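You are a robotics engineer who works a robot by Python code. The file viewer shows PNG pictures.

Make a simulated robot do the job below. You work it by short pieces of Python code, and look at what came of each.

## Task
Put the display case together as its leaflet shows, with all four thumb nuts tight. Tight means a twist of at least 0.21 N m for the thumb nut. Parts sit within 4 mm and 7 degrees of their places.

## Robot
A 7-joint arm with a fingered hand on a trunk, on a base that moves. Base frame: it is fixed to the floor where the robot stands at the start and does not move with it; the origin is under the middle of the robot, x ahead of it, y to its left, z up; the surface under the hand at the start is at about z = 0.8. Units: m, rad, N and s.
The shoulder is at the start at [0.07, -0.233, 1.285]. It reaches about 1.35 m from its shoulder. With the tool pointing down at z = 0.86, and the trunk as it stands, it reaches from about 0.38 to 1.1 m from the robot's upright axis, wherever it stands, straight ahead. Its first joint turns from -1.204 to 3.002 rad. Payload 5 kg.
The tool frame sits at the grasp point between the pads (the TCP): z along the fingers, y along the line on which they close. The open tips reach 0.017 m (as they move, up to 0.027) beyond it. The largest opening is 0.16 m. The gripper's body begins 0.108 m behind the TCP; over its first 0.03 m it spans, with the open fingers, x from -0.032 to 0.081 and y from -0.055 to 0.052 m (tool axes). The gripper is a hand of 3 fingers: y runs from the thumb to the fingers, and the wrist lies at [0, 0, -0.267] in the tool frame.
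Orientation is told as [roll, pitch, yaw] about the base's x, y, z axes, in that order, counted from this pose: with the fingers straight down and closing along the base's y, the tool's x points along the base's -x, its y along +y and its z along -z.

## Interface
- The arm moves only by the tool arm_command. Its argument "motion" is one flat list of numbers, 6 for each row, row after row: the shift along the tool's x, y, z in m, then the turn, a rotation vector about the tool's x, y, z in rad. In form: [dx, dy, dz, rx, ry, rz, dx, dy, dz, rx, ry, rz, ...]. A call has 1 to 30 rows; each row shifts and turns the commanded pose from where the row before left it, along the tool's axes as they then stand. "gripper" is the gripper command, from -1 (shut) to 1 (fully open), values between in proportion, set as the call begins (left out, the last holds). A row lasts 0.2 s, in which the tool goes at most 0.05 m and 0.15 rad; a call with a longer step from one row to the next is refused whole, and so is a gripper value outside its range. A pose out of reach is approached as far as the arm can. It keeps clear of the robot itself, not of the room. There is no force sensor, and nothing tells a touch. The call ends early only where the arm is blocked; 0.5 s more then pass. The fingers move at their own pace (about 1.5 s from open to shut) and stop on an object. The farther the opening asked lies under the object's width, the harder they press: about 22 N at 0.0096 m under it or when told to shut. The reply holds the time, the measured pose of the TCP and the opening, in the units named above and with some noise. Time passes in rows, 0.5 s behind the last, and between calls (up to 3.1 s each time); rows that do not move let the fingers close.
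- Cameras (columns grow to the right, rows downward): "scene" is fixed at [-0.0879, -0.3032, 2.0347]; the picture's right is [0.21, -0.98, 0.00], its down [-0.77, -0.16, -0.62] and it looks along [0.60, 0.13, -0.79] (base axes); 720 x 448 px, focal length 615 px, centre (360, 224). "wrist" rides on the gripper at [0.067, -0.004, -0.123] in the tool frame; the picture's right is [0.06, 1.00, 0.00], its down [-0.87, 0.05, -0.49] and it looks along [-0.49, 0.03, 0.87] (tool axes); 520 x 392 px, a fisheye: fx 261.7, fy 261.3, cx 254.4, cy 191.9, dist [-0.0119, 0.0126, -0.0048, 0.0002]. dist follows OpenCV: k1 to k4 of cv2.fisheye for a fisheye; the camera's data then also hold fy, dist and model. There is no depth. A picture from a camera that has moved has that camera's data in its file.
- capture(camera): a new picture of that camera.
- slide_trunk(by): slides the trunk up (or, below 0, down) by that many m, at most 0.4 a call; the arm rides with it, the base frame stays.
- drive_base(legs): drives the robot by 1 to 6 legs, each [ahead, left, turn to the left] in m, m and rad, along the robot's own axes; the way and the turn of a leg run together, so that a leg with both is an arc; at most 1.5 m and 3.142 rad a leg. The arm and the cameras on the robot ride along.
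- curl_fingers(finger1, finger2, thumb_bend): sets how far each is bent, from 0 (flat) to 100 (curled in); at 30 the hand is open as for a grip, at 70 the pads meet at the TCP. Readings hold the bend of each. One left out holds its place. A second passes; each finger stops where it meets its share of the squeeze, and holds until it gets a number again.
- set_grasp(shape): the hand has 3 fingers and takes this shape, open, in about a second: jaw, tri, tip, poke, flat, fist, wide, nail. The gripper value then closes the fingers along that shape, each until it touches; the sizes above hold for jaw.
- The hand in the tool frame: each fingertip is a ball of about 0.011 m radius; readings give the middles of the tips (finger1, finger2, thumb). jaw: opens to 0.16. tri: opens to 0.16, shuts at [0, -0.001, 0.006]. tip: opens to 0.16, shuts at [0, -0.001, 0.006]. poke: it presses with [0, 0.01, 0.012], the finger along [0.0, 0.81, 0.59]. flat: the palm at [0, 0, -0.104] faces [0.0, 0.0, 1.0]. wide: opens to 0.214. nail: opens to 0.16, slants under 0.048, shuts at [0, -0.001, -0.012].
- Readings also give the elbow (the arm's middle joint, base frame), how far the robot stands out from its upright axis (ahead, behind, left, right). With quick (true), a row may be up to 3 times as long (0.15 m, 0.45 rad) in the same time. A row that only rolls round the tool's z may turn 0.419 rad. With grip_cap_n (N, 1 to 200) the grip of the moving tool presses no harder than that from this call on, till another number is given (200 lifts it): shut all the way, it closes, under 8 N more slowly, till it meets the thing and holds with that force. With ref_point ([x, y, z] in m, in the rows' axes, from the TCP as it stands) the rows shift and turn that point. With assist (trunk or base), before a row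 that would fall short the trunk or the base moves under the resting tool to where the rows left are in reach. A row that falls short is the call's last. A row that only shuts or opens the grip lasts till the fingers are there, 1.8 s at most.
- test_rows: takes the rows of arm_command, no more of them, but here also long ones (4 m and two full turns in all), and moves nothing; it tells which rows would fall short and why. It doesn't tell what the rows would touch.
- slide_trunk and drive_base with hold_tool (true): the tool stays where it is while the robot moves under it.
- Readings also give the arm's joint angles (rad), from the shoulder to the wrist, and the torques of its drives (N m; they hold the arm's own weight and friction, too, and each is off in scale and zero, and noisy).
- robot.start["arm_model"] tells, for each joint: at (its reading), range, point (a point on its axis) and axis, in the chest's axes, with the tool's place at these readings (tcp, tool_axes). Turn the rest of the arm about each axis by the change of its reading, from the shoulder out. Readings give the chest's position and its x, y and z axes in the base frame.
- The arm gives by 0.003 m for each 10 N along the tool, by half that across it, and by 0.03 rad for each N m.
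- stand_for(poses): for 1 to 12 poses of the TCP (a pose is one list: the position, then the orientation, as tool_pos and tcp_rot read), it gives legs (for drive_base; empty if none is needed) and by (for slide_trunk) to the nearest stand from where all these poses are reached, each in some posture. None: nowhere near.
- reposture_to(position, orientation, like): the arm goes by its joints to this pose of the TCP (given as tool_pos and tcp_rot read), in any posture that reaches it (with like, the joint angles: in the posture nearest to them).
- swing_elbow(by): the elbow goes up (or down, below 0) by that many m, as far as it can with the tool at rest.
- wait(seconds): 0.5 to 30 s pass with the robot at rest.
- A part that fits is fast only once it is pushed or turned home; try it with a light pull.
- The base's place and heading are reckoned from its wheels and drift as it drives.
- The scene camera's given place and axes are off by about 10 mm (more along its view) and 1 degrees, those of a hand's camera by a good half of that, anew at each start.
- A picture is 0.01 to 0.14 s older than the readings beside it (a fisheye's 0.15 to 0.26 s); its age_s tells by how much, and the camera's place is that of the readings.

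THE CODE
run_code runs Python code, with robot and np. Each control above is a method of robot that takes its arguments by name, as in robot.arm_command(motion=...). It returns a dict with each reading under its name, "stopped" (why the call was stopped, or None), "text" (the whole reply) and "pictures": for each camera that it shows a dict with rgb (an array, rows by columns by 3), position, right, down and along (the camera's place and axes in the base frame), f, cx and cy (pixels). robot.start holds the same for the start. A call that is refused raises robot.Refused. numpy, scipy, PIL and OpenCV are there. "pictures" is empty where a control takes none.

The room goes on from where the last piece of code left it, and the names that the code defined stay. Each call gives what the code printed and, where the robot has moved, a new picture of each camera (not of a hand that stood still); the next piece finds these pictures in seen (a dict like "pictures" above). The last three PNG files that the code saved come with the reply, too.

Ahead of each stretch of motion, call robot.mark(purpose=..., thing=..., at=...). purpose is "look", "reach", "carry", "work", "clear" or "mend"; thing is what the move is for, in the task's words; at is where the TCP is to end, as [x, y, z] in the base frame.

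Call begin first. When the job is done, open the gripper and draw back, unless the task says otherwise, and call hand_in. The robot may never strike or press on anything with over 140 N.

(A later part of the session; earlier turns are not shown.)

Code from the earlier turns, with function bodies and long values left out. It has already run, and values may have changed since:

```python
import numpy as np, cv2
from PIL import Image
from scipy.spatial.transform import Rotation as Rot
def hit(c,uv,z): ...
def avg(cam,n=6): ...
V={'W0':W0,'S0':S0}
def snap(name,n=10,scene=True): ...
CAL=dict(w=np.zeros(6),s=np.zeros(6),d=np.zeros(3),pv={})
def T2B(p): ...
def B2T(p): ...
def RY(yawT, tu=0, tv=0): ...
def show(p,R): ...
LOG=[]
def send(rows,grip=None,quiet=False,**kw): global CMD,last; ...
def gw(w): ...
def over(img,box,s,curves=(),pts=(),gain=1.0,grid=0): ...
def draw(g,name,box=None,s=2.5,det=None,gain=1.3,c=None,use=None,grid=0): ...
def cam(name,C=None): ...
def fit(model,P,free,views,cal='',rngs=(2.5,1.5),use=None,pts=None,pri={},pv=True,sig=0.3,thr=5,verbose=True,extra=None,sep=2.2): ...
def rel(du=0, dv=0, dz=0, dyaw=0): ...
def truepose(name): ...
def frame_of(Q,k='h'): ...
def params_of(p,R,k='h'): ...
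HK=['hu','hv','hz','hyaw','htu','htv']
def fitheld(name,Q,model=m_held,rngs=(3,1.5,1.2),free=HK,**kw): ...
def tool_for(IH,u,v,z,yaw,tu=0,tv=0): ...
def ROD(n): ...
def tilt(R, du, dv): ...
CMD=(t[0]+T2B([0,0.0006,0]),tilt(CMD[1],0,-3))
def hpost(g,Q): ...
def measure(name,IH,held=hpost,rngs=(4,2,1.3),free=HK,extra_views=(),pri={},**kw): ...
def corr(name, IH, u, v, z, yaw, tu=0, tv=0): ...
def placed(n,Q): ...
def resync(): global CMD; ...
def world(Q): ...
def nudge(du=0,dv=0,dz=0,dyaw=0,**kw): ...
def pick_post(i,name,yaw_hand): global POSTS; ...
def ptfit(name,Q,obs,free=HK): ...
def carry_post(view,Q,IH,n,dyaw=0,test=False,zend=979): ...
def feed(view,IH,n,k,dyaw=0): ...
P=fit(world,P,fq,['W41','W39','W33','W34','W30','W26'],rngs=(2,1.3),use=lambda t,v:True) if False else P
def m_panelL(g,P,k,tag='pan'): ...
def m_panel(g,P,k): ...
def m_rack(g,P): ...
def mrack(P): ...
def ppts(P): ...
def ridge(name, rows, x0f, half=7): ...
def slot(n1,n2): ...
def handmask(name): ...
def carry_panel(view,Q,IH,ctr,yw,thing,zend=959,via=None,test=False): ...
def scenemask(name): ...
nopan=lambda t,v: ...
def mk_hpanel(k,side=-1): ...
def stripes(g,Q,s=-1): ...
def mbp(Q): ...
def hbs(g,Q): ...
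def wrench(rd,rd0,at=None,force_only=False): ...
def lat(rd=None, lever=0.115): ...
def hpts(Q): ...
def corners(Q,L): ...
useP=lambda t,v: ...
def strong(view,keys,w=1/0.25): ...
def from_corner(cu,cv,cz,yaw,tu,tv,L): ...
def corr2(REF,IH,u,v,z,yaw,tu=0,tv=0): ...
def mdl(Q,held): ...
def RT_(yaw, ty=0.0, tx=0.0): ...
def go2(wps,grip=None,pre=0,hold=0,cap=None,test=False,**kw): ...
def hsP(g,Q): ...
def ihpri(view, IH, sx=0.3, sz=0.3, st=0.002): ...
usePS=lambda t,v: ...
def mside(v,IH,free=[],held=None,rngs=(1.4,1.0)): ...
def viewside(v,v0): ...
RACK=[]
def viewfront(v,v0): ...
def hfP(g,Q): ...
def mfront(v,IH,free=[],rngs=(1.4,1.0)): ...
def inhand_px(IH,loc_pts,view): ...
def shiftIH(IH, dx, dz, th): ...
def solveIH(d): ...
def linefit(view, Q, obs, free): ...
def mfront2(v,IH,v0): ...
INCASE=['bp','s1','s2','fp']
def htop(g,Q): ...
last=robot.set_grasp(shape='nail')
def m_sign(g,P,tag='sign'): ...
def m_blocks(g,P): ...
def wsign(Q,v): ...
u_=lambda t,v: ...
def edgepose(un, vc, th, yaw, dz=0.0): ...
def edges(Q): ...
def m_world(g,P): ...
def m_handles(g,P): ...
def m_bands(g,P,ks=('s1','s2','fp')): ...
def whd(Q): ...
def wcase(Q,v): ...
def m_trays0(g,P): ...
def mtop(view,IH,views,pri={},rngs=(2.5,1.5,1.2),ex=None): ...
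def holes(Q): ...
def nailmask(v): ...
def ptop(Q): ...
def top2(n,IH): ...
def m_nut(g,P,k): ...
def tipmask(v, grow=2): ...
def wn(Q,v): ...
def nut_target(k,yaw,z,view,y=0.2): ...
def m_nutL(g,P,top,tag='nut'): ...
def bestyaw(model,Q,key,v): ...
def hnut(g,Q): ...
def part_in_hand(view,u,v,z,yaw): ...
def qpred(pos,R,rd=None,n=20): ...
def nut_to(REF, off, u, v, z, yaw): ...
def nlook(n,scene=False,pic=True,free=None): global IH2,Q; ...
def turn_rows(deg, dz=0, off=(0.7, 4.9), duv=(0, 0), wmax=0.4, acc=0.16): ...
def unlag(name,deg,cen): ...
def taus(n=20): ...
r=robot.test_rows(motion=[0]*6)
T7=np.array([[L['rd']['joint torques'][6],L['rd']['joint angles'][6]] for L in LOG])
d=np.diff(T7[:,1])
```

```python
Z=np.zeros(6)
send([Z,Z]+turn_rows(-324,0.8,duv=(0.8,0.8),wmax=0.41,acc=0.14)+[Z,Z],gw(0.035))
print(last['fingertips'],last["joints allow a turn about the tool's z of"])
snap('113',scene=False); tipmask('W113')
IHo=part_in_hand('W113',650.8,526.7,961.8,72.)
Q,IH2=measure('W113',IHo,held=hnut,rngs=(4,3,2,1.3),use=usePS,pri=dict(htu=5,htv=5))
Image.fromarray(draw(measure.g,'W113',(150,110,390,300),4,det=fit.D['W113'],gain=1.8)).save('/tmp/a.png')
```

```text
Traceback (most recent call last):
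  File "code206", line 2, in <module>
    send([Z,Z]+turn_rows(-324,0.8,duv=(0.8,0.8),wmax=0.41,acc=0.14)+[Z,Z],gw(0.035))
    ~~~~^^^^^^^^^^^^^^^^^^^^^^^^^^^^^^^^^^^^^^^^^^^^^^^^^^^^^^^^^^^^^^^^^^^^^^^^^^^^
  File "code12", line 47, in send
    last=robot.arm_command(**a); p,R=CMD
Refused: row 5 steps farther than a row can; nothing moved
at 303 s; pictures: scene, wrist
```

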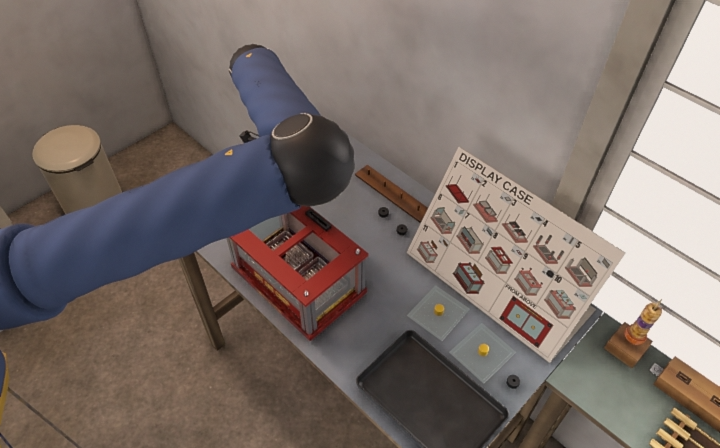

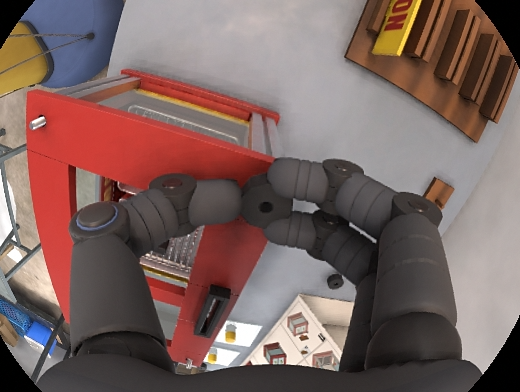

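```python
rows=turn_rows(-324,0.8,duv=(0.8,0.8),wmax=0.37,acc=0.14); print(np.abs(np.array(rows)[:,5]).max(),np.linalg.norm(np.array(rows)[:,:3],axis=1).max())
send([Z,Z]+rows+[Z,Z],gw(0.035))
print(last['fingertips'],last["joints allow a turn about the tool's z of"])
snap('113',scene=False); tipmask('W113')
IHo=part_in_hand('W113',650.8,526.7,961.8,72.)
Q,IH2=measure('W113',IHo,held=hnut,rngs=(4,3,2,1.3),use=usePS,pri=dict(htu=5,htv=5))
Image.fromarray(draw(measure.g,'W113',(150,110,390,300),4,det=fit.D['W113'],gain=1.8)).save('/tmp/a.png')
```

```text
0.34755825702505133 0.0017817098684669694
t 308.6 cmd  uvz [646.7 528.1 961.2] yaw -109.66 zaxis(u,v) [-6.4  1.7] mrad
   meas uvz [651.7 526.2 962.8] yaw -109.17 zaxis(u,v) [ 1.  -4.7] mrad w 0.0392 bend [66.0, 63.0, 52.0]
   q [-0.323, 2.393, -0.496, 1.984, -0.478, 0.403, -2.859] tau [18.76, 47.09, 11.93, 1.27, 2.98, 3.82, 0.19]
[[0.0148, 0.0282, -0.0116], [-0.0146, 0.0337, -0.0093], [0.0005, -0.0304, -0.0138]] [6.109, -0.175]
hu 651.88(0.17), hv 531.70(0.31), hz 972.49(0.59), hyaw 73.18(1.10), htu 0.11(4.42), htv 0.06(4.43)
   W113 n 720 med 0.58 in 0.44 [-0.1 -0.2 -0.4  0.9 -1.9  2.9]
tool uvz [652.1 525.1 963.1] yaw -109.64 zaxis(u,v) [ 1.7 -1. ] mrad | in hand [ 6.11 -2.39 -9.41]
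at 309 s; pictures: scene, wrist, a.png
```

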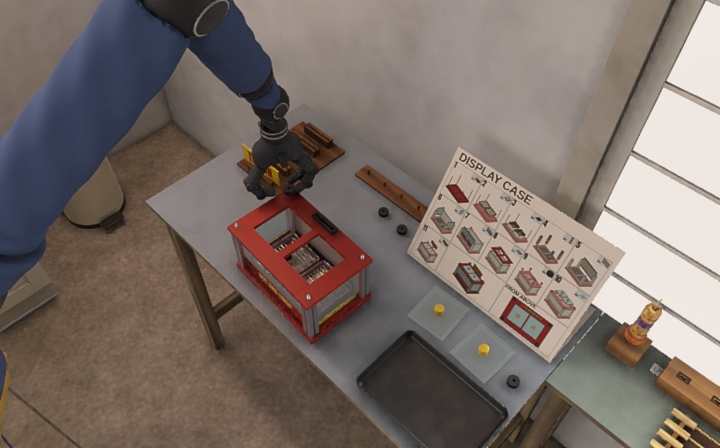

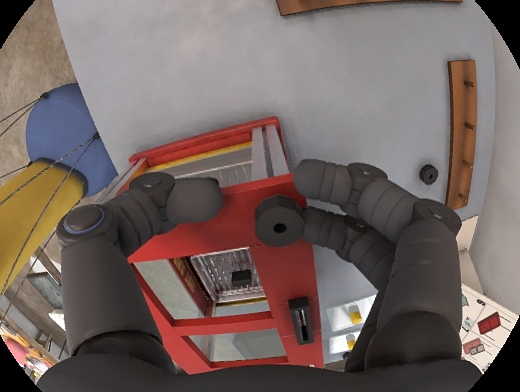

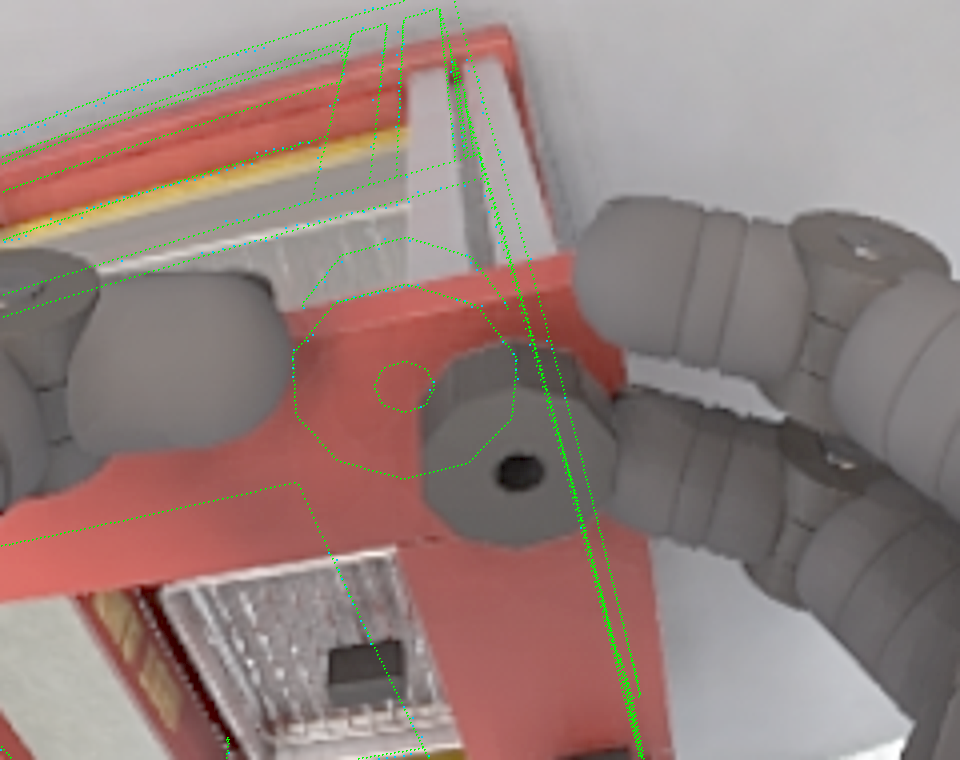

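```python
print(last['text']); print(lat(lever=0))
print({k:round(float(v),2) for k,v in P.items() if k[0] not in 'nt'}, INCASE, RACK)
s=avg('scene',5); del s['fr']; s['rd']=V['W113']['rd']; V['S113']=s
a=over(V['S101']['rgb'],(200,160,400,360),2.5); b=over(V['S113']['rgb'],(200,160,400,360),2.5)
Image.fromarray(np.hstack([a,b])).save('/tmp/a.png')
```

```text
t: 308.6
tool_pos: [0.8339, 0.0791, 0.9628]
tcp_rot: [0.003, -0.005, -2.49]
gripper_width: 0.0392
shape: nail
bend: [66.0, 63.0, 52.0]
fingertips: [[0.0148, 0.0282, -0.0116], [-0.0146, 0.0337, -0.0093], [0.0005, -0.0304, -0.0138]]
joint angles: [-0.323, 2.393, -0.496, 1.984, -0.478, 0.403, -2.859]
joint torques: [18.76, 47.09, 11.93, 1.27, 2.98, 3.82, 0.19]
elbow: [0.5351, 0.0638, 1.6564]
joints allow a turn about the tool's z of: [6.109, -0.175]
trunk travel left (down, up): [-0.675, 0.265]
robot x, y, heading: [0.1042, 0.5743, 0.347]
stands out: [0.602, 0.28, 0.28, 0.813]
chest position: [0.1094, 0.5675, 1.2847]
chest axes: [[0.9392, 0.3433, -0.0027], [-0.3432, 0.9392, 0.007], [0.0049, -0.0057, 1.0]]
[13.8 -9.5]
{'zt': 799.72, 'bu': 577.09, 'bv': 399.99, 'byaw': 0.9, 'bA': 91.16, 'bB': 141.69, 'zb': 820.67, 'zr': 828.89, 'ai': 64.09, 'ao': 86.27, 'bi': 114.08, 'bo': 135.62, 'al': 59.56, 'bl': 109.43, 'dw': 0.94, 'zd': 826.76, 'ra': 74.97, 'rb': 124.95, 'rr': 2.68, 'zrod': 972.2, 'wa': 50.1, 'wb0': 8.76, 'wb1': 100.15, 'hr': 3.99, 'gAu': 771.55, 'gAv': 350.69, 'gAyaw': -2.98, 'gBu': 741.77, 'gBv': 230.09, 'gByaw': 0.23, 'hA': 13.55, 'hB': 5.75, 'hz0': 809.0, 'hz1': 829.0, 'gz': 807.0, 'gU': 54.5, 'gV': 45.5, 'pH': 12.0, 'ps': 2.24, 'pz0': 807.33, 'pz1': 937.65, 'pbr': 3.8, 'p1u': 939.8, 'p1v': 526.02, 'p2u': 940.78, 'p2v': 466.25, 'p3u': 941.89, 'p3v': 406.42, 'p4u': 943.1, 'p4v': 346.5, 'p1yaw': 1.18, 'p2yaw': 1.22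, 'p3yaw': 0.36, 'p4yaw': 0.8, 'ps2': 3.89, 'qBLu': 649.97, 'qBLv': 526.28, 'qBLyaw': 0.97, 'qFLu': 500.33, 'qFLv': 524.95, 'qFLyaw': 0.41, 'qFRu': 503.59, 'qFRv': 275.06, 'qFRyaw': 0.15, 'qBRu': 654.46, 'qBRv': 275.83, 'qBRyaw': 2.53, 'pt': 1.5, 'pHt': 121.0, 'Lb': 117.2, 'Ls': 67.5, 'Lf': 117.5, 'Hf': 121.0, 'bpu': 652.17, 'bpv': 400.79, 'bpz': 828.13, 'bpyaw': 1.05, 'bptu': 0.0, 'bptv': 0.0, 's1u': 574.8, 's1v': 526.2, 's1z': 828.9, 's1yaw': 90.75, 's1tu': 0.0, 's1tv': 0.0, 's2u': 578.4, 's2v': 274.99, 's2z': 828.9, 's2yaw': 90.5, 's2tu': 0.0, 's2tv': 0.0, 'fpu': 502.0, 'fpv': 399.6, 'fpz': 828.2, 'fpyaw': 0.72, 'fptu': 0.0, 'fptv': 0.0, 'rku': 831.39, 'rkv': 724.51, 'rkyaw': 1.02, 'rkA': 123.89, 'rkB': 89.79, 'rkz': 807.33, 'st1': 119.32, 'st2': 110.61, 'sb1': 9.02, 'sb2': 1.69, 'Lst': 116.62, 'ka0': -115.75, 'ka1': -106.5, 'kb': 50.58, 'kz': 824.56, 'gu': 726.95, 'gv': 722.5, 'gyaw': 0.95, 'gL': 75.0, 'gz0': 825.5, 'gz1': 879.52, 'gt': 1.92, 'gtv': 0.0, 'gtu': 0.0, 'ks': -103.8, 'hLu': 574.9, 'hLv': 460.5, 'hLyaw': 0.95, 'hRu': 577.42, 'hRv': 342.88, 'hRyaw': 0.77, 'hzA': 831.77, 'hzB': 853.49, 'bt0': 111.16, 'bt1': 120.21, 'ft0': 112.5, 'bb1': 8.0} ['bp', 's1', 's2', 'fp'] []
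at 309 s; pictures: a.png
```

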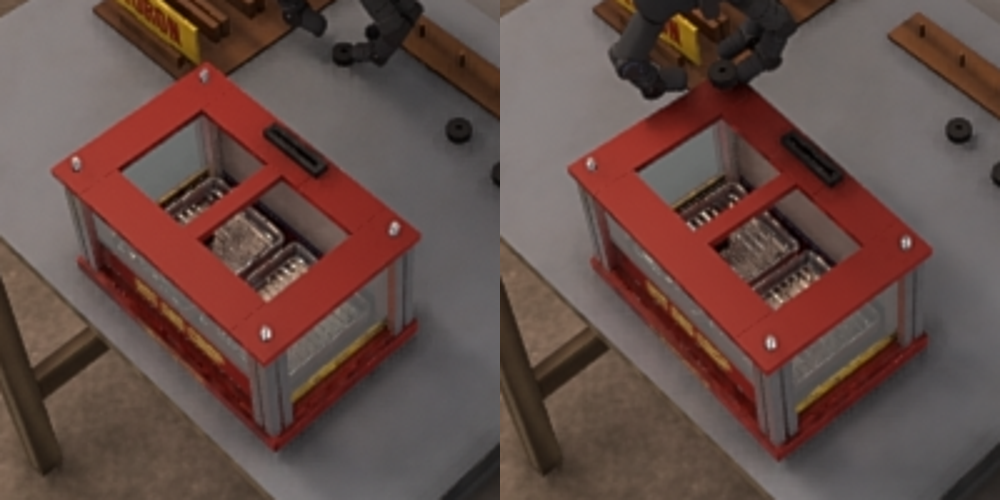

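```python
CK=['b','t','qBL','qFL','qFR','qBR','bp','s1','s2','fp','hL','hR']
def movecase(Q):
    Q=dict(Q); a=np.radians(Q['cyaw']); c0=np.array([Q['bu'],Q['bv']]); M=np.array([[np.cos(a),-np.sin(a)],[np.sin(a),np.cos(a)]])
    for k in CK:
        x=c0+M@(np.array([Q[k+'u'],Q[k+'v']])-c0)+[Q['cu'],Q['cv']]; Q[k+'u'],Q[k+'v']=x; Q[k+'yaw']+=Q['cyaw']
    Q['cu']=Q['cv']=Q['cyaw']=0.; return Q
def loc2(Q,xy):  # table -> top-frame-local (unturned by the 180)
    a=np.radians(Q['tyaw']-180); M=np.array([[np.cos(a),-np.sin(a)],[np.sin(a),np.cos(a)]]); return M.T@(np.array(xy)-[Q['tu'],Q['tv']])
def glob2(Q,ab):
    a=np.radians(Q['tyaw']-180); M=np.array([[np.cos(a),-np.sin(a)],[np.sin(a),np.cos(a)]]); return M@np.array(ab)+[Q['tu'],Q['tv']]
P.update(cu=0.,cv=0.,cyaw=0.); P_old=dict(P)
RL={'BL':loc2(P,(650.8,526.7))}; print(RL)
cs=cam('S113'); pts={'FL':(590/2.5+0-.5,163/2.5+160-.5),'BR':(906/2.5-.5,242/2.5+160-.5),'FR':(771/2.5-.5,343/2.5+160-.5)}
pts0={'FL':(76/2.5+200-.5,163/2.5+160-.5),'BR':(394/2.5+200-.5,229/2.5+160-.5),'FR':(266/2.5+200-.5,333/2.5+160-.5)}
for k in pts: print(k,(B2T(hit(cs,np.array(pts[k]),0.966))-B2T(hit(cs,np.array(pts0[k]),0.966)))*1e3)
```

```text
{'BL': array([ 76.27882064, 125.22306175])}
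FL [ 8.93979168 -8.60098687  0.        ]
BR [ -2.2388706  -17.03380901   0.        ]
FR [ -3.4010722  -10.05340374   0.        ]
at 309 s; pictures: none, as the robot has not moved
```

```python
Q=dict(P); Q.update(cu=3.3,cv=-12.8,cyaw=-2.8); CAL['pv'].pop('W113',None)
Qm=movecase(Q); n=glob2(Qm,RL['BL']); print(n)
Q.update(zip(HK,(n[0],n[1],961.8,72.,0,0)))
def mcase(q,held=hnut): return mdl(movecase(q),held)
Q['hyaw']=bestyaw(mcase,Q,'hyaw','W113'); print(Q['hyaw'])
Q=fit(mcase,Q,['cu','cv','cyaw','hu','hv','hz','hyaw'],['W113'],rngs=(5,3,2,1.3),use=usePS)
print(show(*truepose('W113')), glob2(movecase(Q),RL['BL']))
g=mcase(Q); Image.fromarray(draw(g,'W113',(100,60,420,392),3,det=fit.D['W113'],gain=1.5)).save('/tmp/a.png')
Image.fromarray(draw(g,'S113',(200,160,400,360),4.5,gain=1.5)).save('/tmp/b.png')
```

```text
[660.2018604  510.14791998]
24.0
cu 5.17(0.58), cv -14.35(0.31), cyaw -2.88(0.09), hu 661.60(0.56), hv 510.02(0.33), hz 965.41(0.35), hyaw 40.09(0.90)
   W113 n 997 med 0.35 in 0.64 [-0.3 -0.4  0.9 -1.3  0.7  0.8]
uvz [652.1 524.4 962. ] yaw -109.46 zaxis(u,v) [ 2.3 -3.4] mrad [662.23576064 508.48770098]
at 309 s; pictures: a.png, b.png
```

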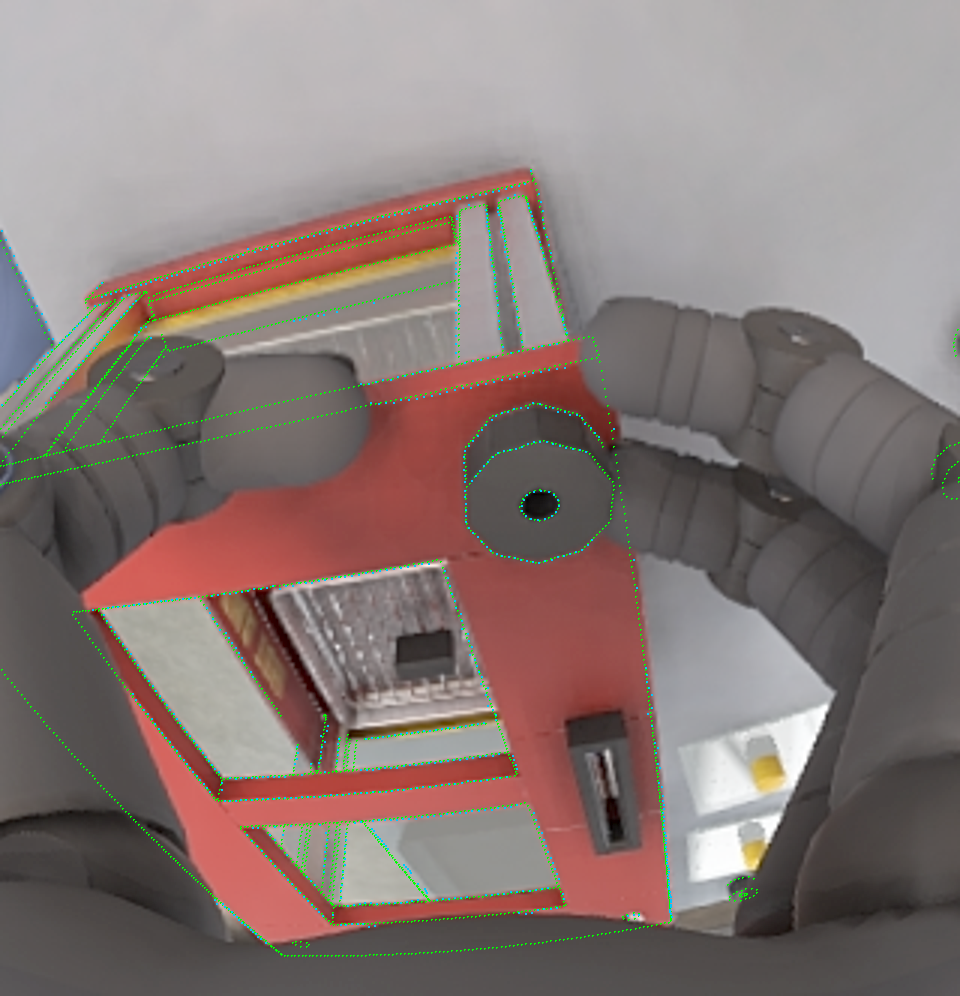

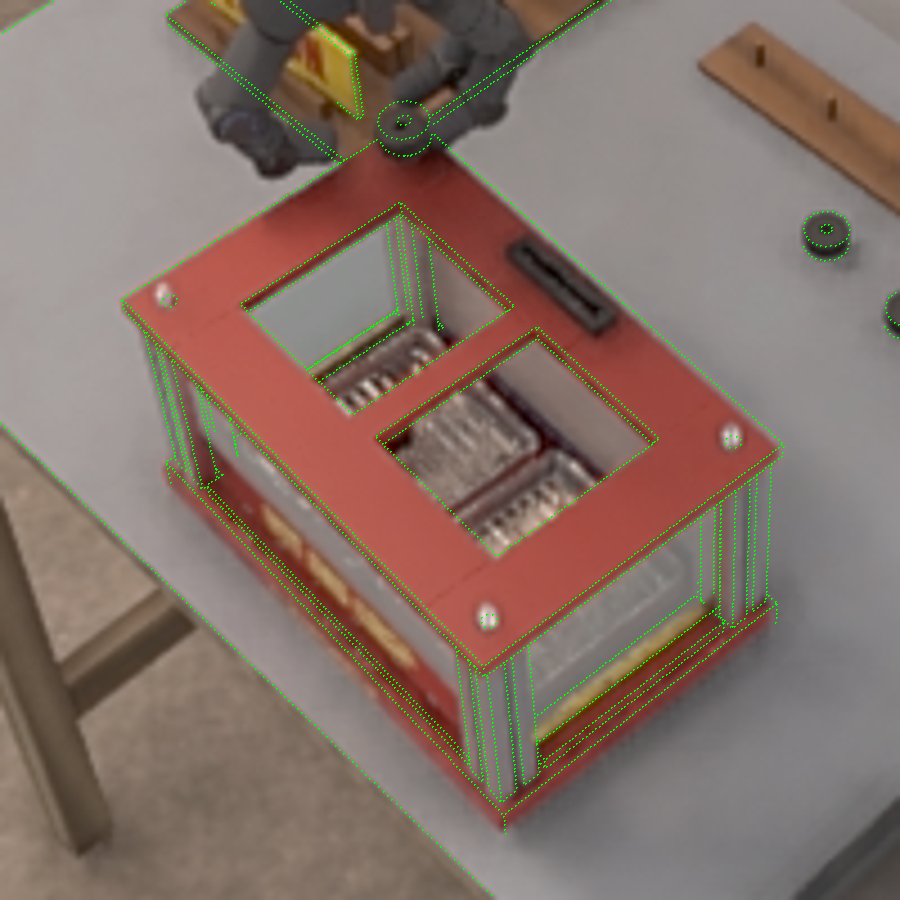

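```python
Pn=movecase(Q)
for k in list(P.keys()): P[k]=Pn[k]
n=glob2(P,RL['BL']); OFF=np.array([0.9,5.0,0])*1e-3
def tcp_for(n,z,yaw,off=OFF): return np.array([n[0],n[1],z])*1e-3-B2T(RY(yaw)@off)
ERR=np.array([1.5,0.8,0])*1e-3   # command minus true, free hand
q1=tcp_for(n,962.0,250.3)+ERR; q2=tcp_for(n,962.0,220)+ERR
Rz=lambda d:Rot.from_euler('z',d,degrees=True).as_matrix()
print(q1,q2)
robot.mark(purpose='mend',thing='thumb nut',at=[float(x) for x in T2B(q2)])
go2([(q1,CMD[1]),(q2,Rz(-30.3)@CMD[1])],v=0.005,w=0.08,blend=0.003,hold=3)
print(lat(lever=0),last['fingertips'],last["joints allow a turn about the tool's z of"])
snap('114'); tipmask('W114')
Q.update({k:P[k] for k in P if k not in HK}); Q.update(cu=0,cv=0,cyaw=0,hz=963.)
Q=fit(mcase,Q,['cu','cv','cyaw','hu','hv','hz','hyaw'],['W114'],rngs=(5,3,2,1.3),use=usePS)
print(show(*truepose('W114')), glob2(movecase(Q),RL['BL']))
g=mcase(Q); Image.fromarray(draw(g,'W114',(100,60,420,392),3,det=fit.D['W114'],gain=1.5)).save('/tmp/a.png')
```

```text
[0.6587231 0.5101143 0.9620017] [0.6598249  0.51253041 0.9620017 ]
t 312.0 cmd  uvz [659.8 512.5 962. ] yaw -139.96 zaxis(u,v) [-4.7  4.7] mrad
   meas uvz [659.1 512.3 961.1] yaw -139.99 zaxis(u,v) [1.  0.2] mrad w 0.0345 bend [66.0, 66.0, 51.0]
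   q [-0.267, 2.318, -0.483, 1.96, -0.581, 0.396, -2.386] tau [19.12, 57.37, 9.4, -9.16, 0.01, -0.1, -0.03]
[-0.4  0. ] [[0.0148, 0.0282, -0.0116], [-0.0149, 0.0276, -0.0119], [0.0005, -0.0304, -0.0138]] [5.585, -0.698]
cu -1.74(0.25), cv 0.76(0.28), cyaw -0.01(0.04), hu 657.87(0.26), hv 510.16(0.31), hz 963.59(0.40), hyaw 29.49(1.01)
   W114 n 1012 med 0.25 in 0.80 [-0.8  0.4  0.3  0.6 -0.9  1.2]
uvz [658.5 511.4 960.2] yaw -140.29 zaxis(u,v) [0.1 2.3] mrad [660.5280005  509.22596946]
at 312 s; pictures: scene, wrist, a.png
```

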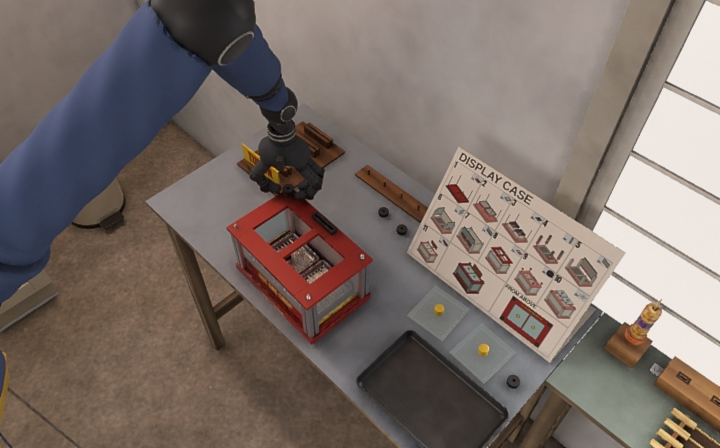

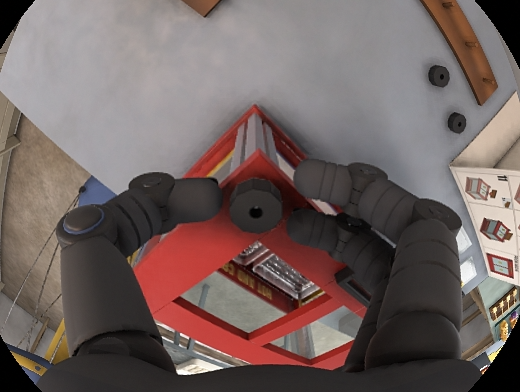

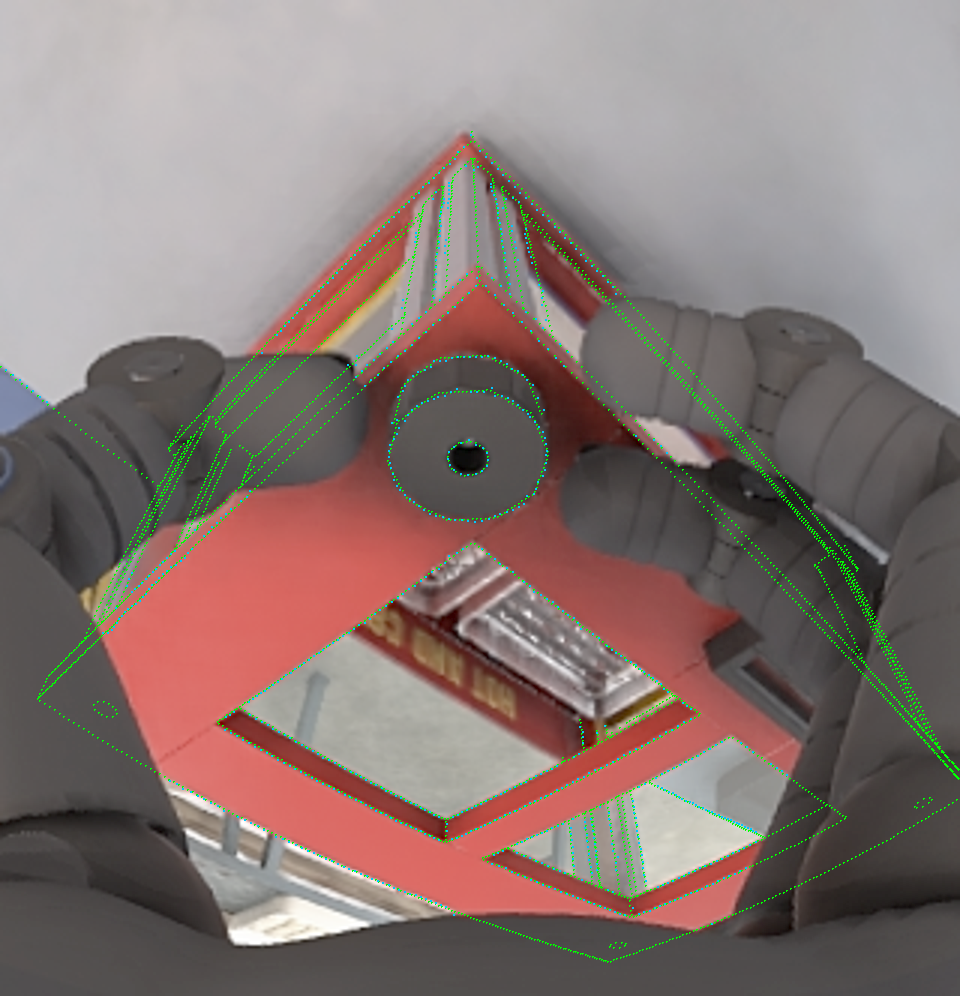

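```python
Pn=movecase(Q)
for k in list(P.keys()): P[k]=Pn[k]
Q=dict(Pn)
Q=fit(mcase,Q,['cu','cv','cyaw','tu','tv','tyaw','tz','hu','hv','hz','hyaw','htu','htv'],['W114'],rngs=(2,1.3),use=usePS,pri=dict(tz=(960.1,0.3)))
Qm=movecase(Q); print(show(*truepose('W114')),'nut on frame',loc2(Qm,(Q['hu'],Q['hv'])),'base',Qm['bu'],Qm['bv'],Qm['byaw'],'top',Qm['tu'],Qm['tv'],Qm['tyaw'])
g=mcase(Q); a=draw(g,'W114',(215,140,295,240),7,det=fit.D['W114'],gain=2); b=over(V['W114']['rgb'],(215,140,295,240),7,gain=2)
Image.fromarray(np.hstack([a,b])).save('/tmp/a.png')
Image.fromarray(np.hstack([over(V[k]['rgb'],(260,170,320,215),9,gain=1.5) for k in('S113','S114')])).save('/tmp/b.png')
```

```text
cu -0.71(0.22), cv -0.43(0.31), cyaw 0.05(0.05), tu 580.63(0.18), tv 387.64(0.18), tyaw 177.95(0.06), tz 960.09(0.11), hu 658.01(0.28), hv 510.37(0.32), hz 963.66(0.39), hyaw 24.97(0.96), htu -5.08(7.63), htv -2.24(8.05)
   W114 n 1013 med 0.20 in 0.77 [-1.1  0.2  0.5  0.1 -0.1  1.8]
uvz [658.5 511.6 960. ] yaw -140.30 zaxis(u,v) [0.5 1.3] mrad nut on frame [ 73.74314059 125.81420008] base 579.8052795291353 385.9593758753502 -1.946755689922755 top 579.9188198057051 387.2113825303629 177.99810931578958
at 312 s; pictures: a.png, b.png
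```

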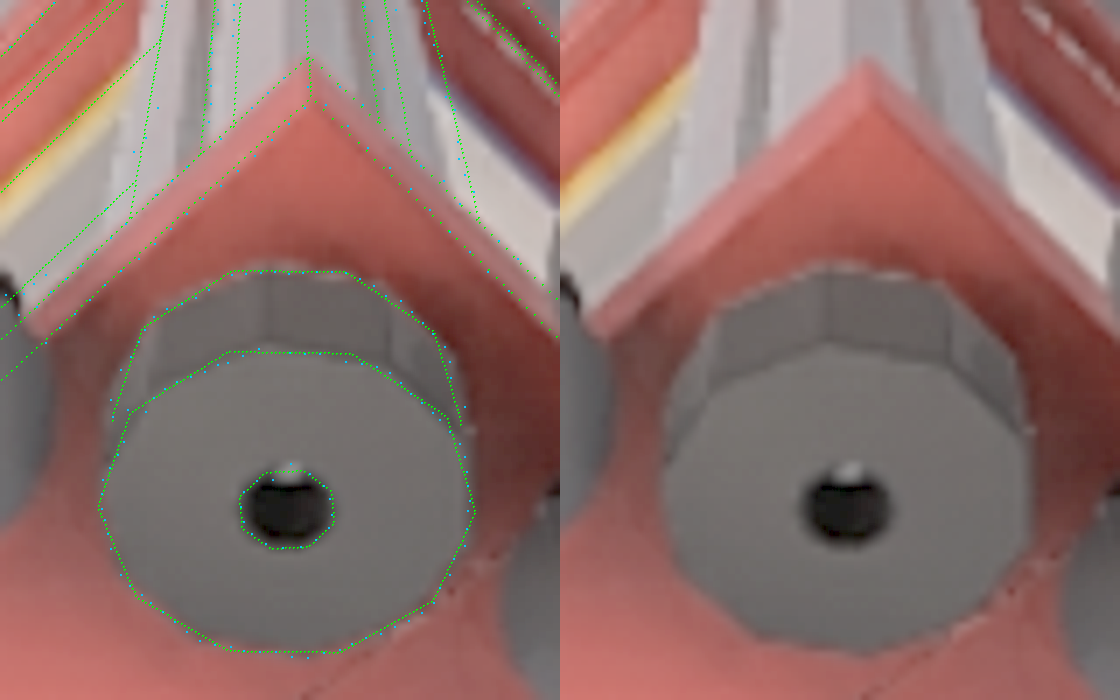

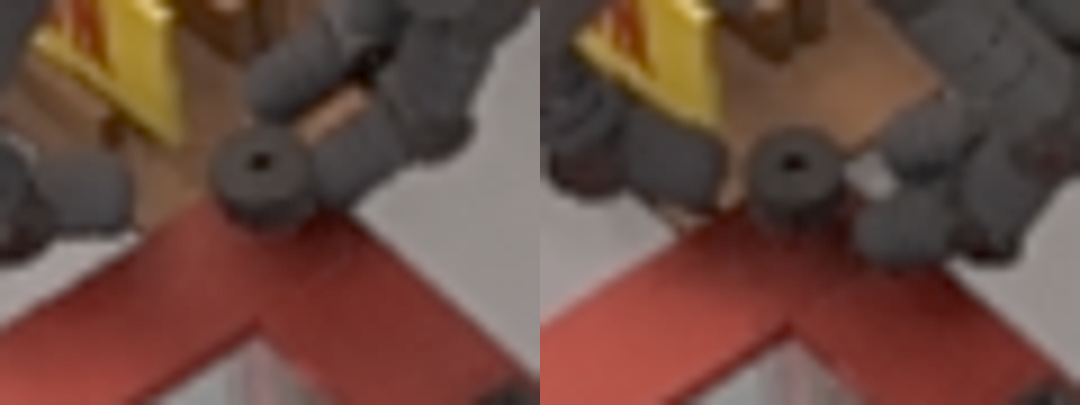

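```python
Q['hyaw']=37.; Q['htu']=Q['htv']=0
Q=fit(mcase,Q,['cu','cv','cyaw','tu','tv','tyaw','tz','hu','hv','hz','hyaw'],['W114'],rngs=(1.5,1.3),use=usePS,pri=dict(tz=(960.1,0.3)))
Qm=movecase(Q); print(show(*truepose('W114')),'nut on frame',loc2(Qm,(Q['hu'],Q['hv'])),'base',Qm['bu'],Qm['bv'],Qm['byaw'],'top',Qm['tu'],Qm['tv'],Qm['tyaw'])
g=mcase(Q); a=draw(g,'W114',(215,140,295,240),7,det=fit.D['W114'],gain=2); b=over(V['W114']['rgb'],(215,140,295,240),7,gain=2)
Image.fromarray(np.hstack([a,b])).save('/tmp/a.png')
Image.fromarray(np.hstack([over(V[k]['rgb'],bx,10,gain=2.2) for k,bx in(('W109',(252,194,276,218)),('W112',(254,195,278,219)),('W113',(268,216,292,240)),('W114',(244,200,268,224)))])).save('/tmp/b.png')
```

```text
cu -0.84(0.21), cv -0.43(0.32), cyaw 0.18(0.05), tu 580.84(0.18), tv 387.49(0.18), tyaw 177.83(0.06), tz 960.11(0.12), hu 658.16(0.25), hv 510.40(0.31), hz 963.96(0.38), hyaw 41.22(0.95)
   W114 n 1014 med 0.21 in 0.79 [-0.9  0.2  0.5  0.2 -0.5  1.5]
uvz [658.6 511.4 960. ] yaw -140.29 zaxis(u,v) [0.2 1.7] mrad nut on frame [ 73.82558056 125.98608514] base 579.682471985364 385.95752421896145 -1.8164302304049973 top 579.9949495901991 387.0553656107448 178.00616812936656
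at 312 s; pictures: a.png, b.png
```

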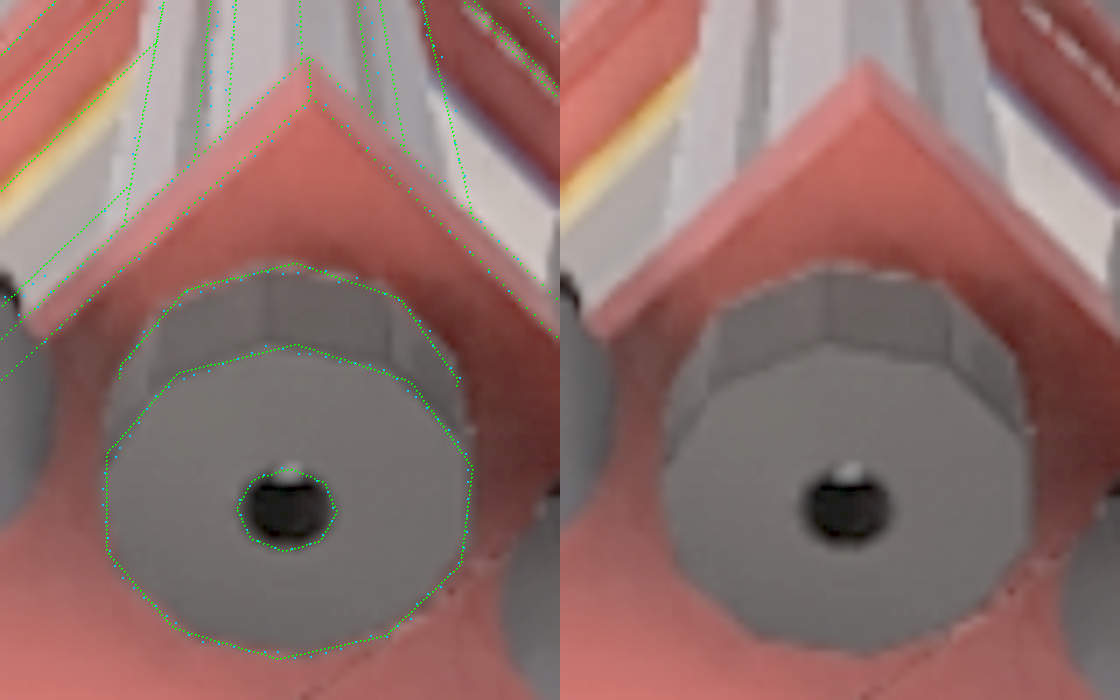

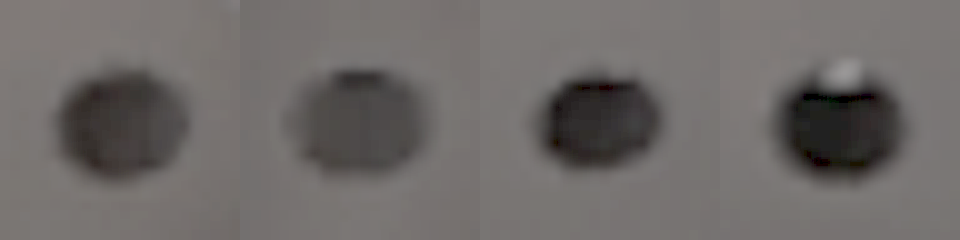

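```python
Q['hyaw']=14.
Q=fit(mcase,Q,['cu','cv','cyaw','tu','tv','tyaw','tz','hu','hv','hz','hyaw'],['W114'],rngs=(1.5,1.3,1.3),use=usePS,pri=dict(tz=(960.1,0.3)))
Qm=movecase(Q); print(show(*truepose('W114')),'nut on frame',loc2(Qm,(Q['hu'],Q['hv'])),'base',Qm['bu'],Qm['bv'],Qm['byaw'],'top',Qm['tu'],Qm['tv'],Qm['tyaw'])
g=mcase(Q); a=draw(g,'W114',(215,140,295,240),7,det=fit.D['W114'],gain=2); b=over(V['W114']['rgb'],(215,140,295,240),7,gain=2)
Image.fromarray(np.hstack([a,b])).save('/tmp/a.png')
```

```text
cu -1.32(0.23), cv -0.42(0.33), cyaw 0.34(0.05), tu 581.31(0.19), tv 387.48(0.18), tyaw 177.66(0.06), tz 960.11(0.12), hu 658.01(0.25), hv 510.22(0.30), hz 963.76(0.34), hyaw 14.10(0.80)
   W114 n 1007 med 0.20 in 0.80 [-0.9  0.2  0.5  0.2 -0.5  1.5]
uvz [658.6 511.5 960. ] yaw -140.29 zaxis(u,v) [0.2 1.7] mrad nut on frame [ 73.68215912 125.79972545] base 579.2013963664045 385.9760564292729 -1.655051678868989 top 579.983099803193 387.07129449447757 178.00127717014126
at 312 s; pictures: a.png
```

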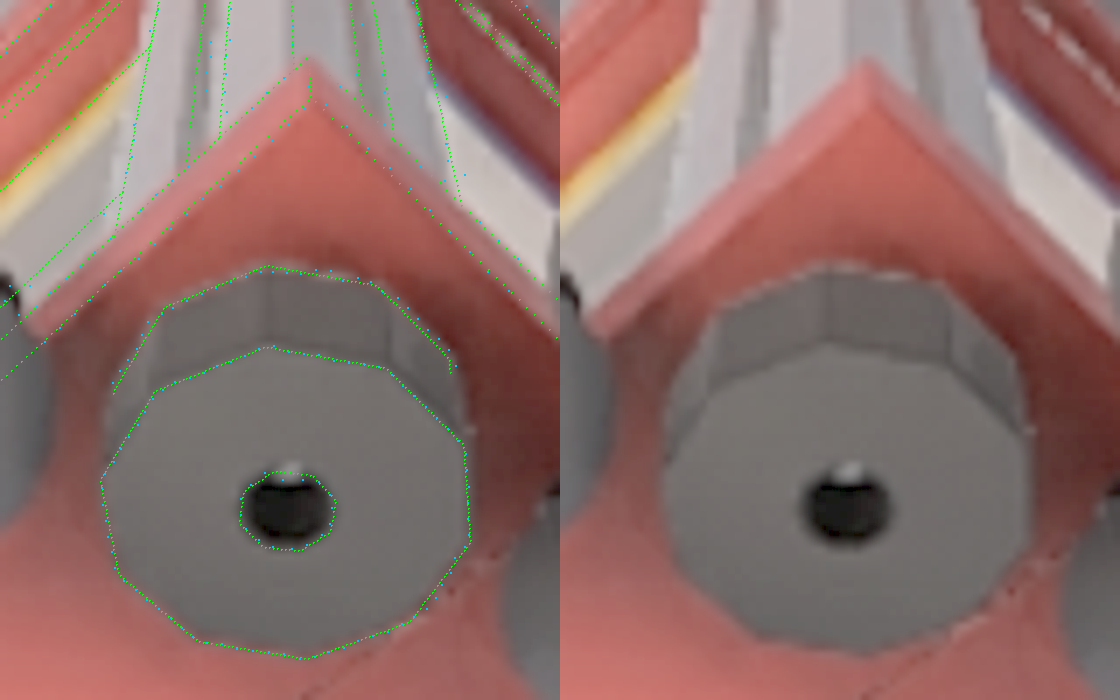

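```python
for k in('tu','tv','tyaw','tz'): P[k]=Qm[k]
P['bu']-=0.7; P['bv']-=0.4
robot.mark(purpose='work',thing='thumb nut',at=[float(x) for x in T2B(rel(-4.9,1.7,0)[0])])
n0=np.array([657.6,509.9]); tp,tR=truepose('W114')
q,R=nut_to((CMD,(tp,tR)),OFF,*n0,961.5,230); print(show(T2B(q),R))
go2([(q,R)],v=0.003,w=0.07)
send([Z]*4,-1,grip_cap_n=14); print(lat(lever=0),last['fingertips'])
if np.hypot(*lat(lever=0))<9:
    send(turn_rows(180,-1.5,off=(0.9,5.0),wmax=0.33,acc=0.12)+[Z,Z]); print(lat(lever=0),last['fingertips'])
nlook('115')
```

```text
uvz [654.5 513.5 963.5] yaw -129.67 zaxis(u,v) [-5.2  3.1] mrad
t 313.4 cmd  uvz [654.5 513.5 963.5] yaw -129.67 zaxis(u,v) [-5.2  3.1] mrad
   meas uvz [654.4 513.5 962.5] yaw -129.91 zaxis(u,v) [-1.2  0.9] mrad w 0.0345 bend [66.0, 66.0, 51.0]
   q [-0.274, 2.339, -0.496, 1.974, -0.55, 0.4, -2.546] tau [19.28, 55.79, 9.16, -9.5, -0.19, 0.01, 0.08]
t 315.6 cmd  uvz [654.5 513.5 963.5] yaw -129.67 zaxis(u,v) [-5.2  3.1] mrad
   meas uvz [655.8 513.1 962.1] yaw -130.02 zaxis(u,v) [-1.2  0.9] mrad w 0.017 bend [70.0, 72.0, 57.0]
   q [-0.272, 2.339, -0.497, 1.974, -0.55, 0.4, -2.546] tau [20.12, 57.3, 10.9, -7.91, 0.91, 0.5, -0.03]
[ 1.6 -2.9] [[0.0154, 0.0214, -0.0127], [-0.0151, 0.0176, -0.0121], [-0.0001, -0.0198, -0.0137]]
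t 318.5 cmd  uvz [663.3 508.5 961.9] yaw 50.33 zaxis(u,v) [-5.2  3.1] mrad
   meas uvz [662.6 509.7 961.8] yaw 50.34 zaxis(u,v) [-1.1  1. ] mrad w 0.0164 bend [70.0, 72.0, 57.0]
   q [-0.031, 2.0, -0.337, 1.923, -1.077, 0.276, 0.414] tau [14.89, 71.0, 14.33, -10.2, -2.24, -1.35, 0.06]
[-3.1  7.5] [[0.0154, 0.0214, -0.0127], [-0.0146, 0.0173, -0.011], [0.0, -0.0186, -0.0143]]
hu 656.44(0.30), hv 511.97(0.26), hz 964.60(0.48), hyaw -167.50(1.18), htu -18.47(7.22), htv -20.62(8.35)
   W115 n 773 med 0.28 in 0.65 [-0.   1.3 -0.3  2.7 -2.8 -0.8]
tool uvz [661.8 510.5 961.8] yaw 50.11 zaxis(u,v) [ 1.6 -1.8] mrad | in hand [ 2.34  5.06 -2.77]
at 319 s; pictures: scene, wrist, a.png
```

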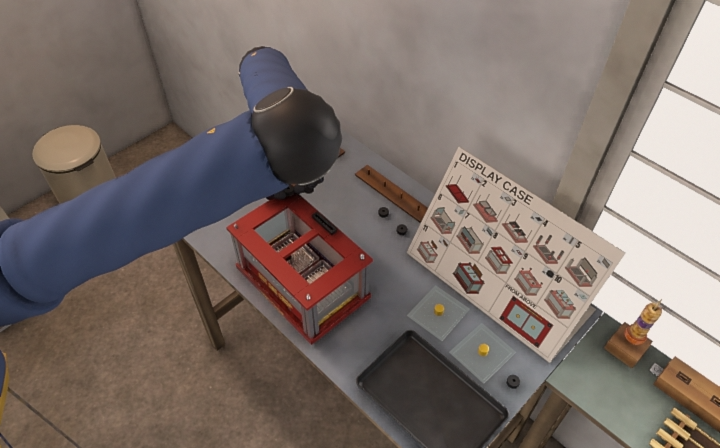

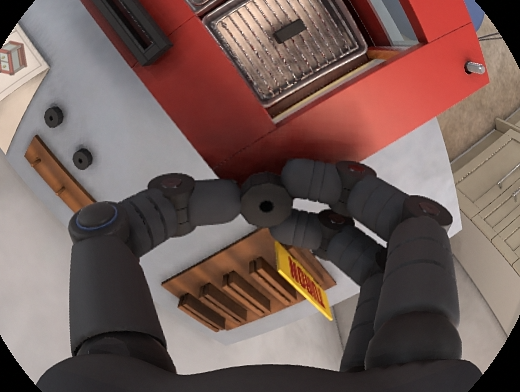

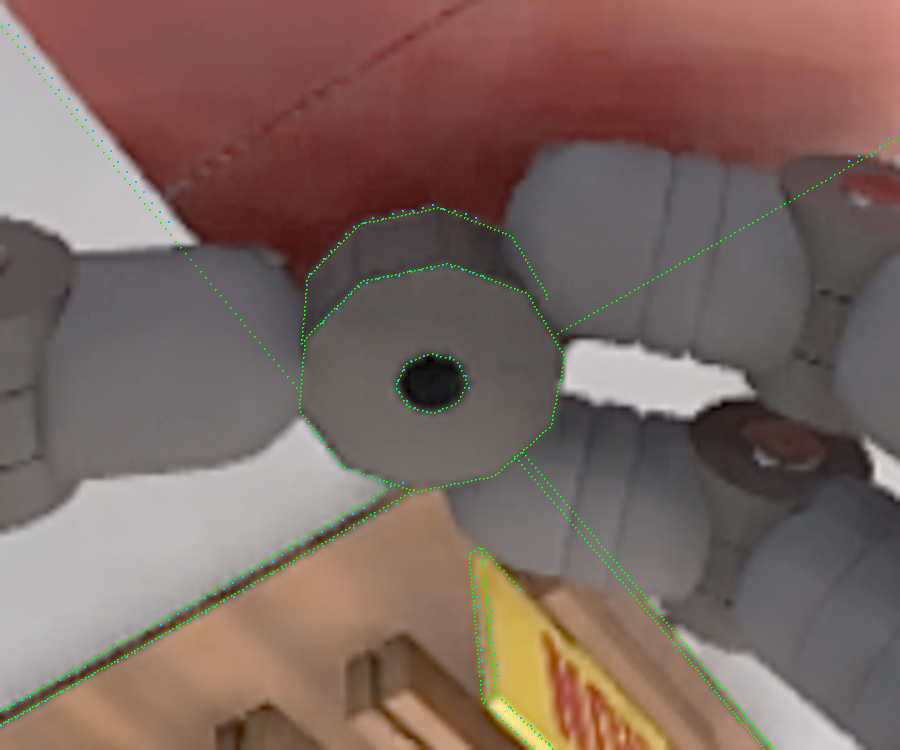

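```python
s=avg('scene',6); del s['fr']; s['rd']=V['W115']['rd']; V['S115']=s
def shift_between(a,b,box):
    A=cv2.cvtColor(V[a]['rgb'],cv2.COLOR_RGB2GRAY).astype(np.float32)[box[1]:box[3],box[0]:box[2]]; B=cv2.cvtColor(V[b]['rgb'],cv2.COLOR_RGB2GRAY).astype(np.float32)[box[1]:box[3],box[0]:box[2]]
    M=np.eye(2,3,dtype=np.float32); cc,M=cv2.findTransformECC(A,B,M,cv2.MOTION_TRANSLATION,(3,100,1e-6),None,1); return M[:,2]
cs=cam('S115')
for nm,box,z in(('FL',(226,216,246,236),0.962),('BR',(352,247,376,267),0.962),('FR',(298,288,320,310),0.962),('baseFR',(300,328,326,350),0.81),('nut2',(374,203,394,222),0.81)):
    d=shift_between('S114','S115',box); m=np.array([(box[0]+box[2])/2,(box[1]+box[3])/2]); print(nm,d,(B2T(hit(cs,m+d,z))-B2T(hit(cs,m,z)))[:2].round(5)*1e3)
Q.update({k:P[k] for k in P if k not in HK})
Q=fit(mcase,Q,['tu','tv','tyaw','hu','hv','hz','hyaw'],['W115'],rngs=(3,2,1.3),use=lambda t,v:t.startswith(('top','win','ohn','tab','rack','onut','sign','rk')))
print(set(mcase(Q).tag)); print(show(*truepose('W115')),'nut on frame',loc2(Q,(Q['hu'],Q['hv'])))
Image.fromarray(draw(mcase(Q),'W115',None,2,det=fit.D['W115'],gain=1.5)).save('/tmp/a.png')
```

```text
FL [0.06791054 0.05206764] [ 0.02 -0.22]
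BR [-0.00047903 -0.01256038] [0.02 0.02]
FR [-0.0144432  -0.02432897] [0.02 0.06]
baseFR [0.03039153 0.00508565] [ 0.04 -0.06]
nut2 [ 0.00261131 -0.01306817] [0.04 0.03]
tu 578.56(0.22), tv 384.80(0.30), tyaw 178.36(0.11), hu 656.32(0.26), hv 509.87(0.34), hz 964.61(0.51), hyaw -166.85(1.12)
   W115 n 772 med 0.18 in 0.88 [-1.4 -0.7  0.2 -1.5 -1.2 -2.8]
{'onutB', 'oqpostbore', 'rimA', 'div_b', 'top', 'win_v', 'ohn', 'pan', 'rimB_v', 'sign', 'sign_b', 'rimB_b', 'rimA_b', 'ohnB', 'qpostV', 'div', 'qpostB', 'top_b', 'win', 'pan_v', 'win_b', 'ohole', 'rack', 'qpostS', 'ohnhole', 'top_v', 'base_v', 'rod', 'sign_v', 'table', 'rimA_v', 'rack_b', 'base', 'onuthole', 'rimB', 'qpostT', 'pan_b', 'onut'}
uvz [662.2 509.1 960.7] yaw 50.25 zaxis(u,v) [3.7 1.8] mrad nut on frame [ 74.14748366 127.24479553]
at 319 s; pictures: a.png
```

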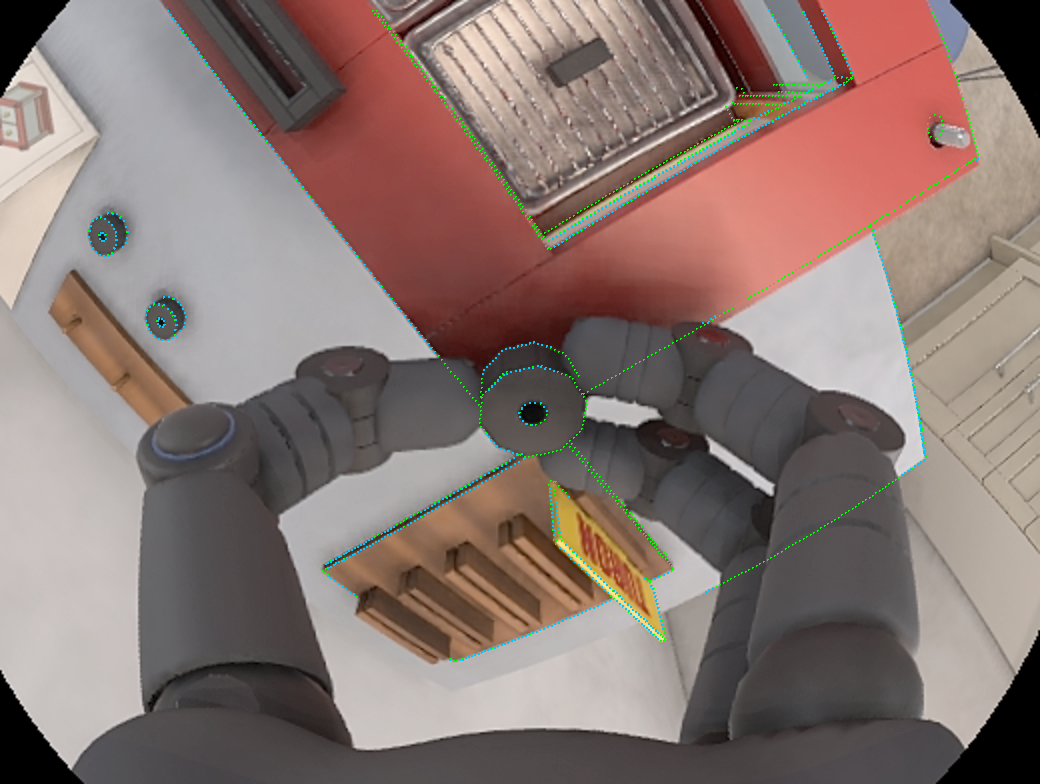

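```python
ims=[]
for k,ctr in(('W103',(265.6,206.5)),('W104',(265.5,206.5)),('W108',(265,206)),('W109',(264,206.5)),('W110',(265.5,208)),('W111',(266,207)),('W112',(265.5,207)),('W113',(279.5,228)),('W114',(255.5,212)),('W115',(266,206))):
    x,y=int(round(ctr[0])),int(round(ctr[1])); im=V[k]['rgb'][y-10:y+10,x-10:x+10].astype(float); ref=np.median(im[[0,1,18,19]][:,6:14]); a=np.clip(im/ref*150,0,255).astype(np.uint8)
    a=np.array(Image.fromarray(a).resize((200,200),Image.BICUBIC)); cv2.putText(a,k,(2,14),0,0.5,(0,255,0),1); ims.append(a)
Image.fromarray(np.vstack([np.hstack(ims[:5]),np.hstack(ims[5:])])).save('/tmp/a.png')
```

```text
at 319 s; pictures: a.png
```

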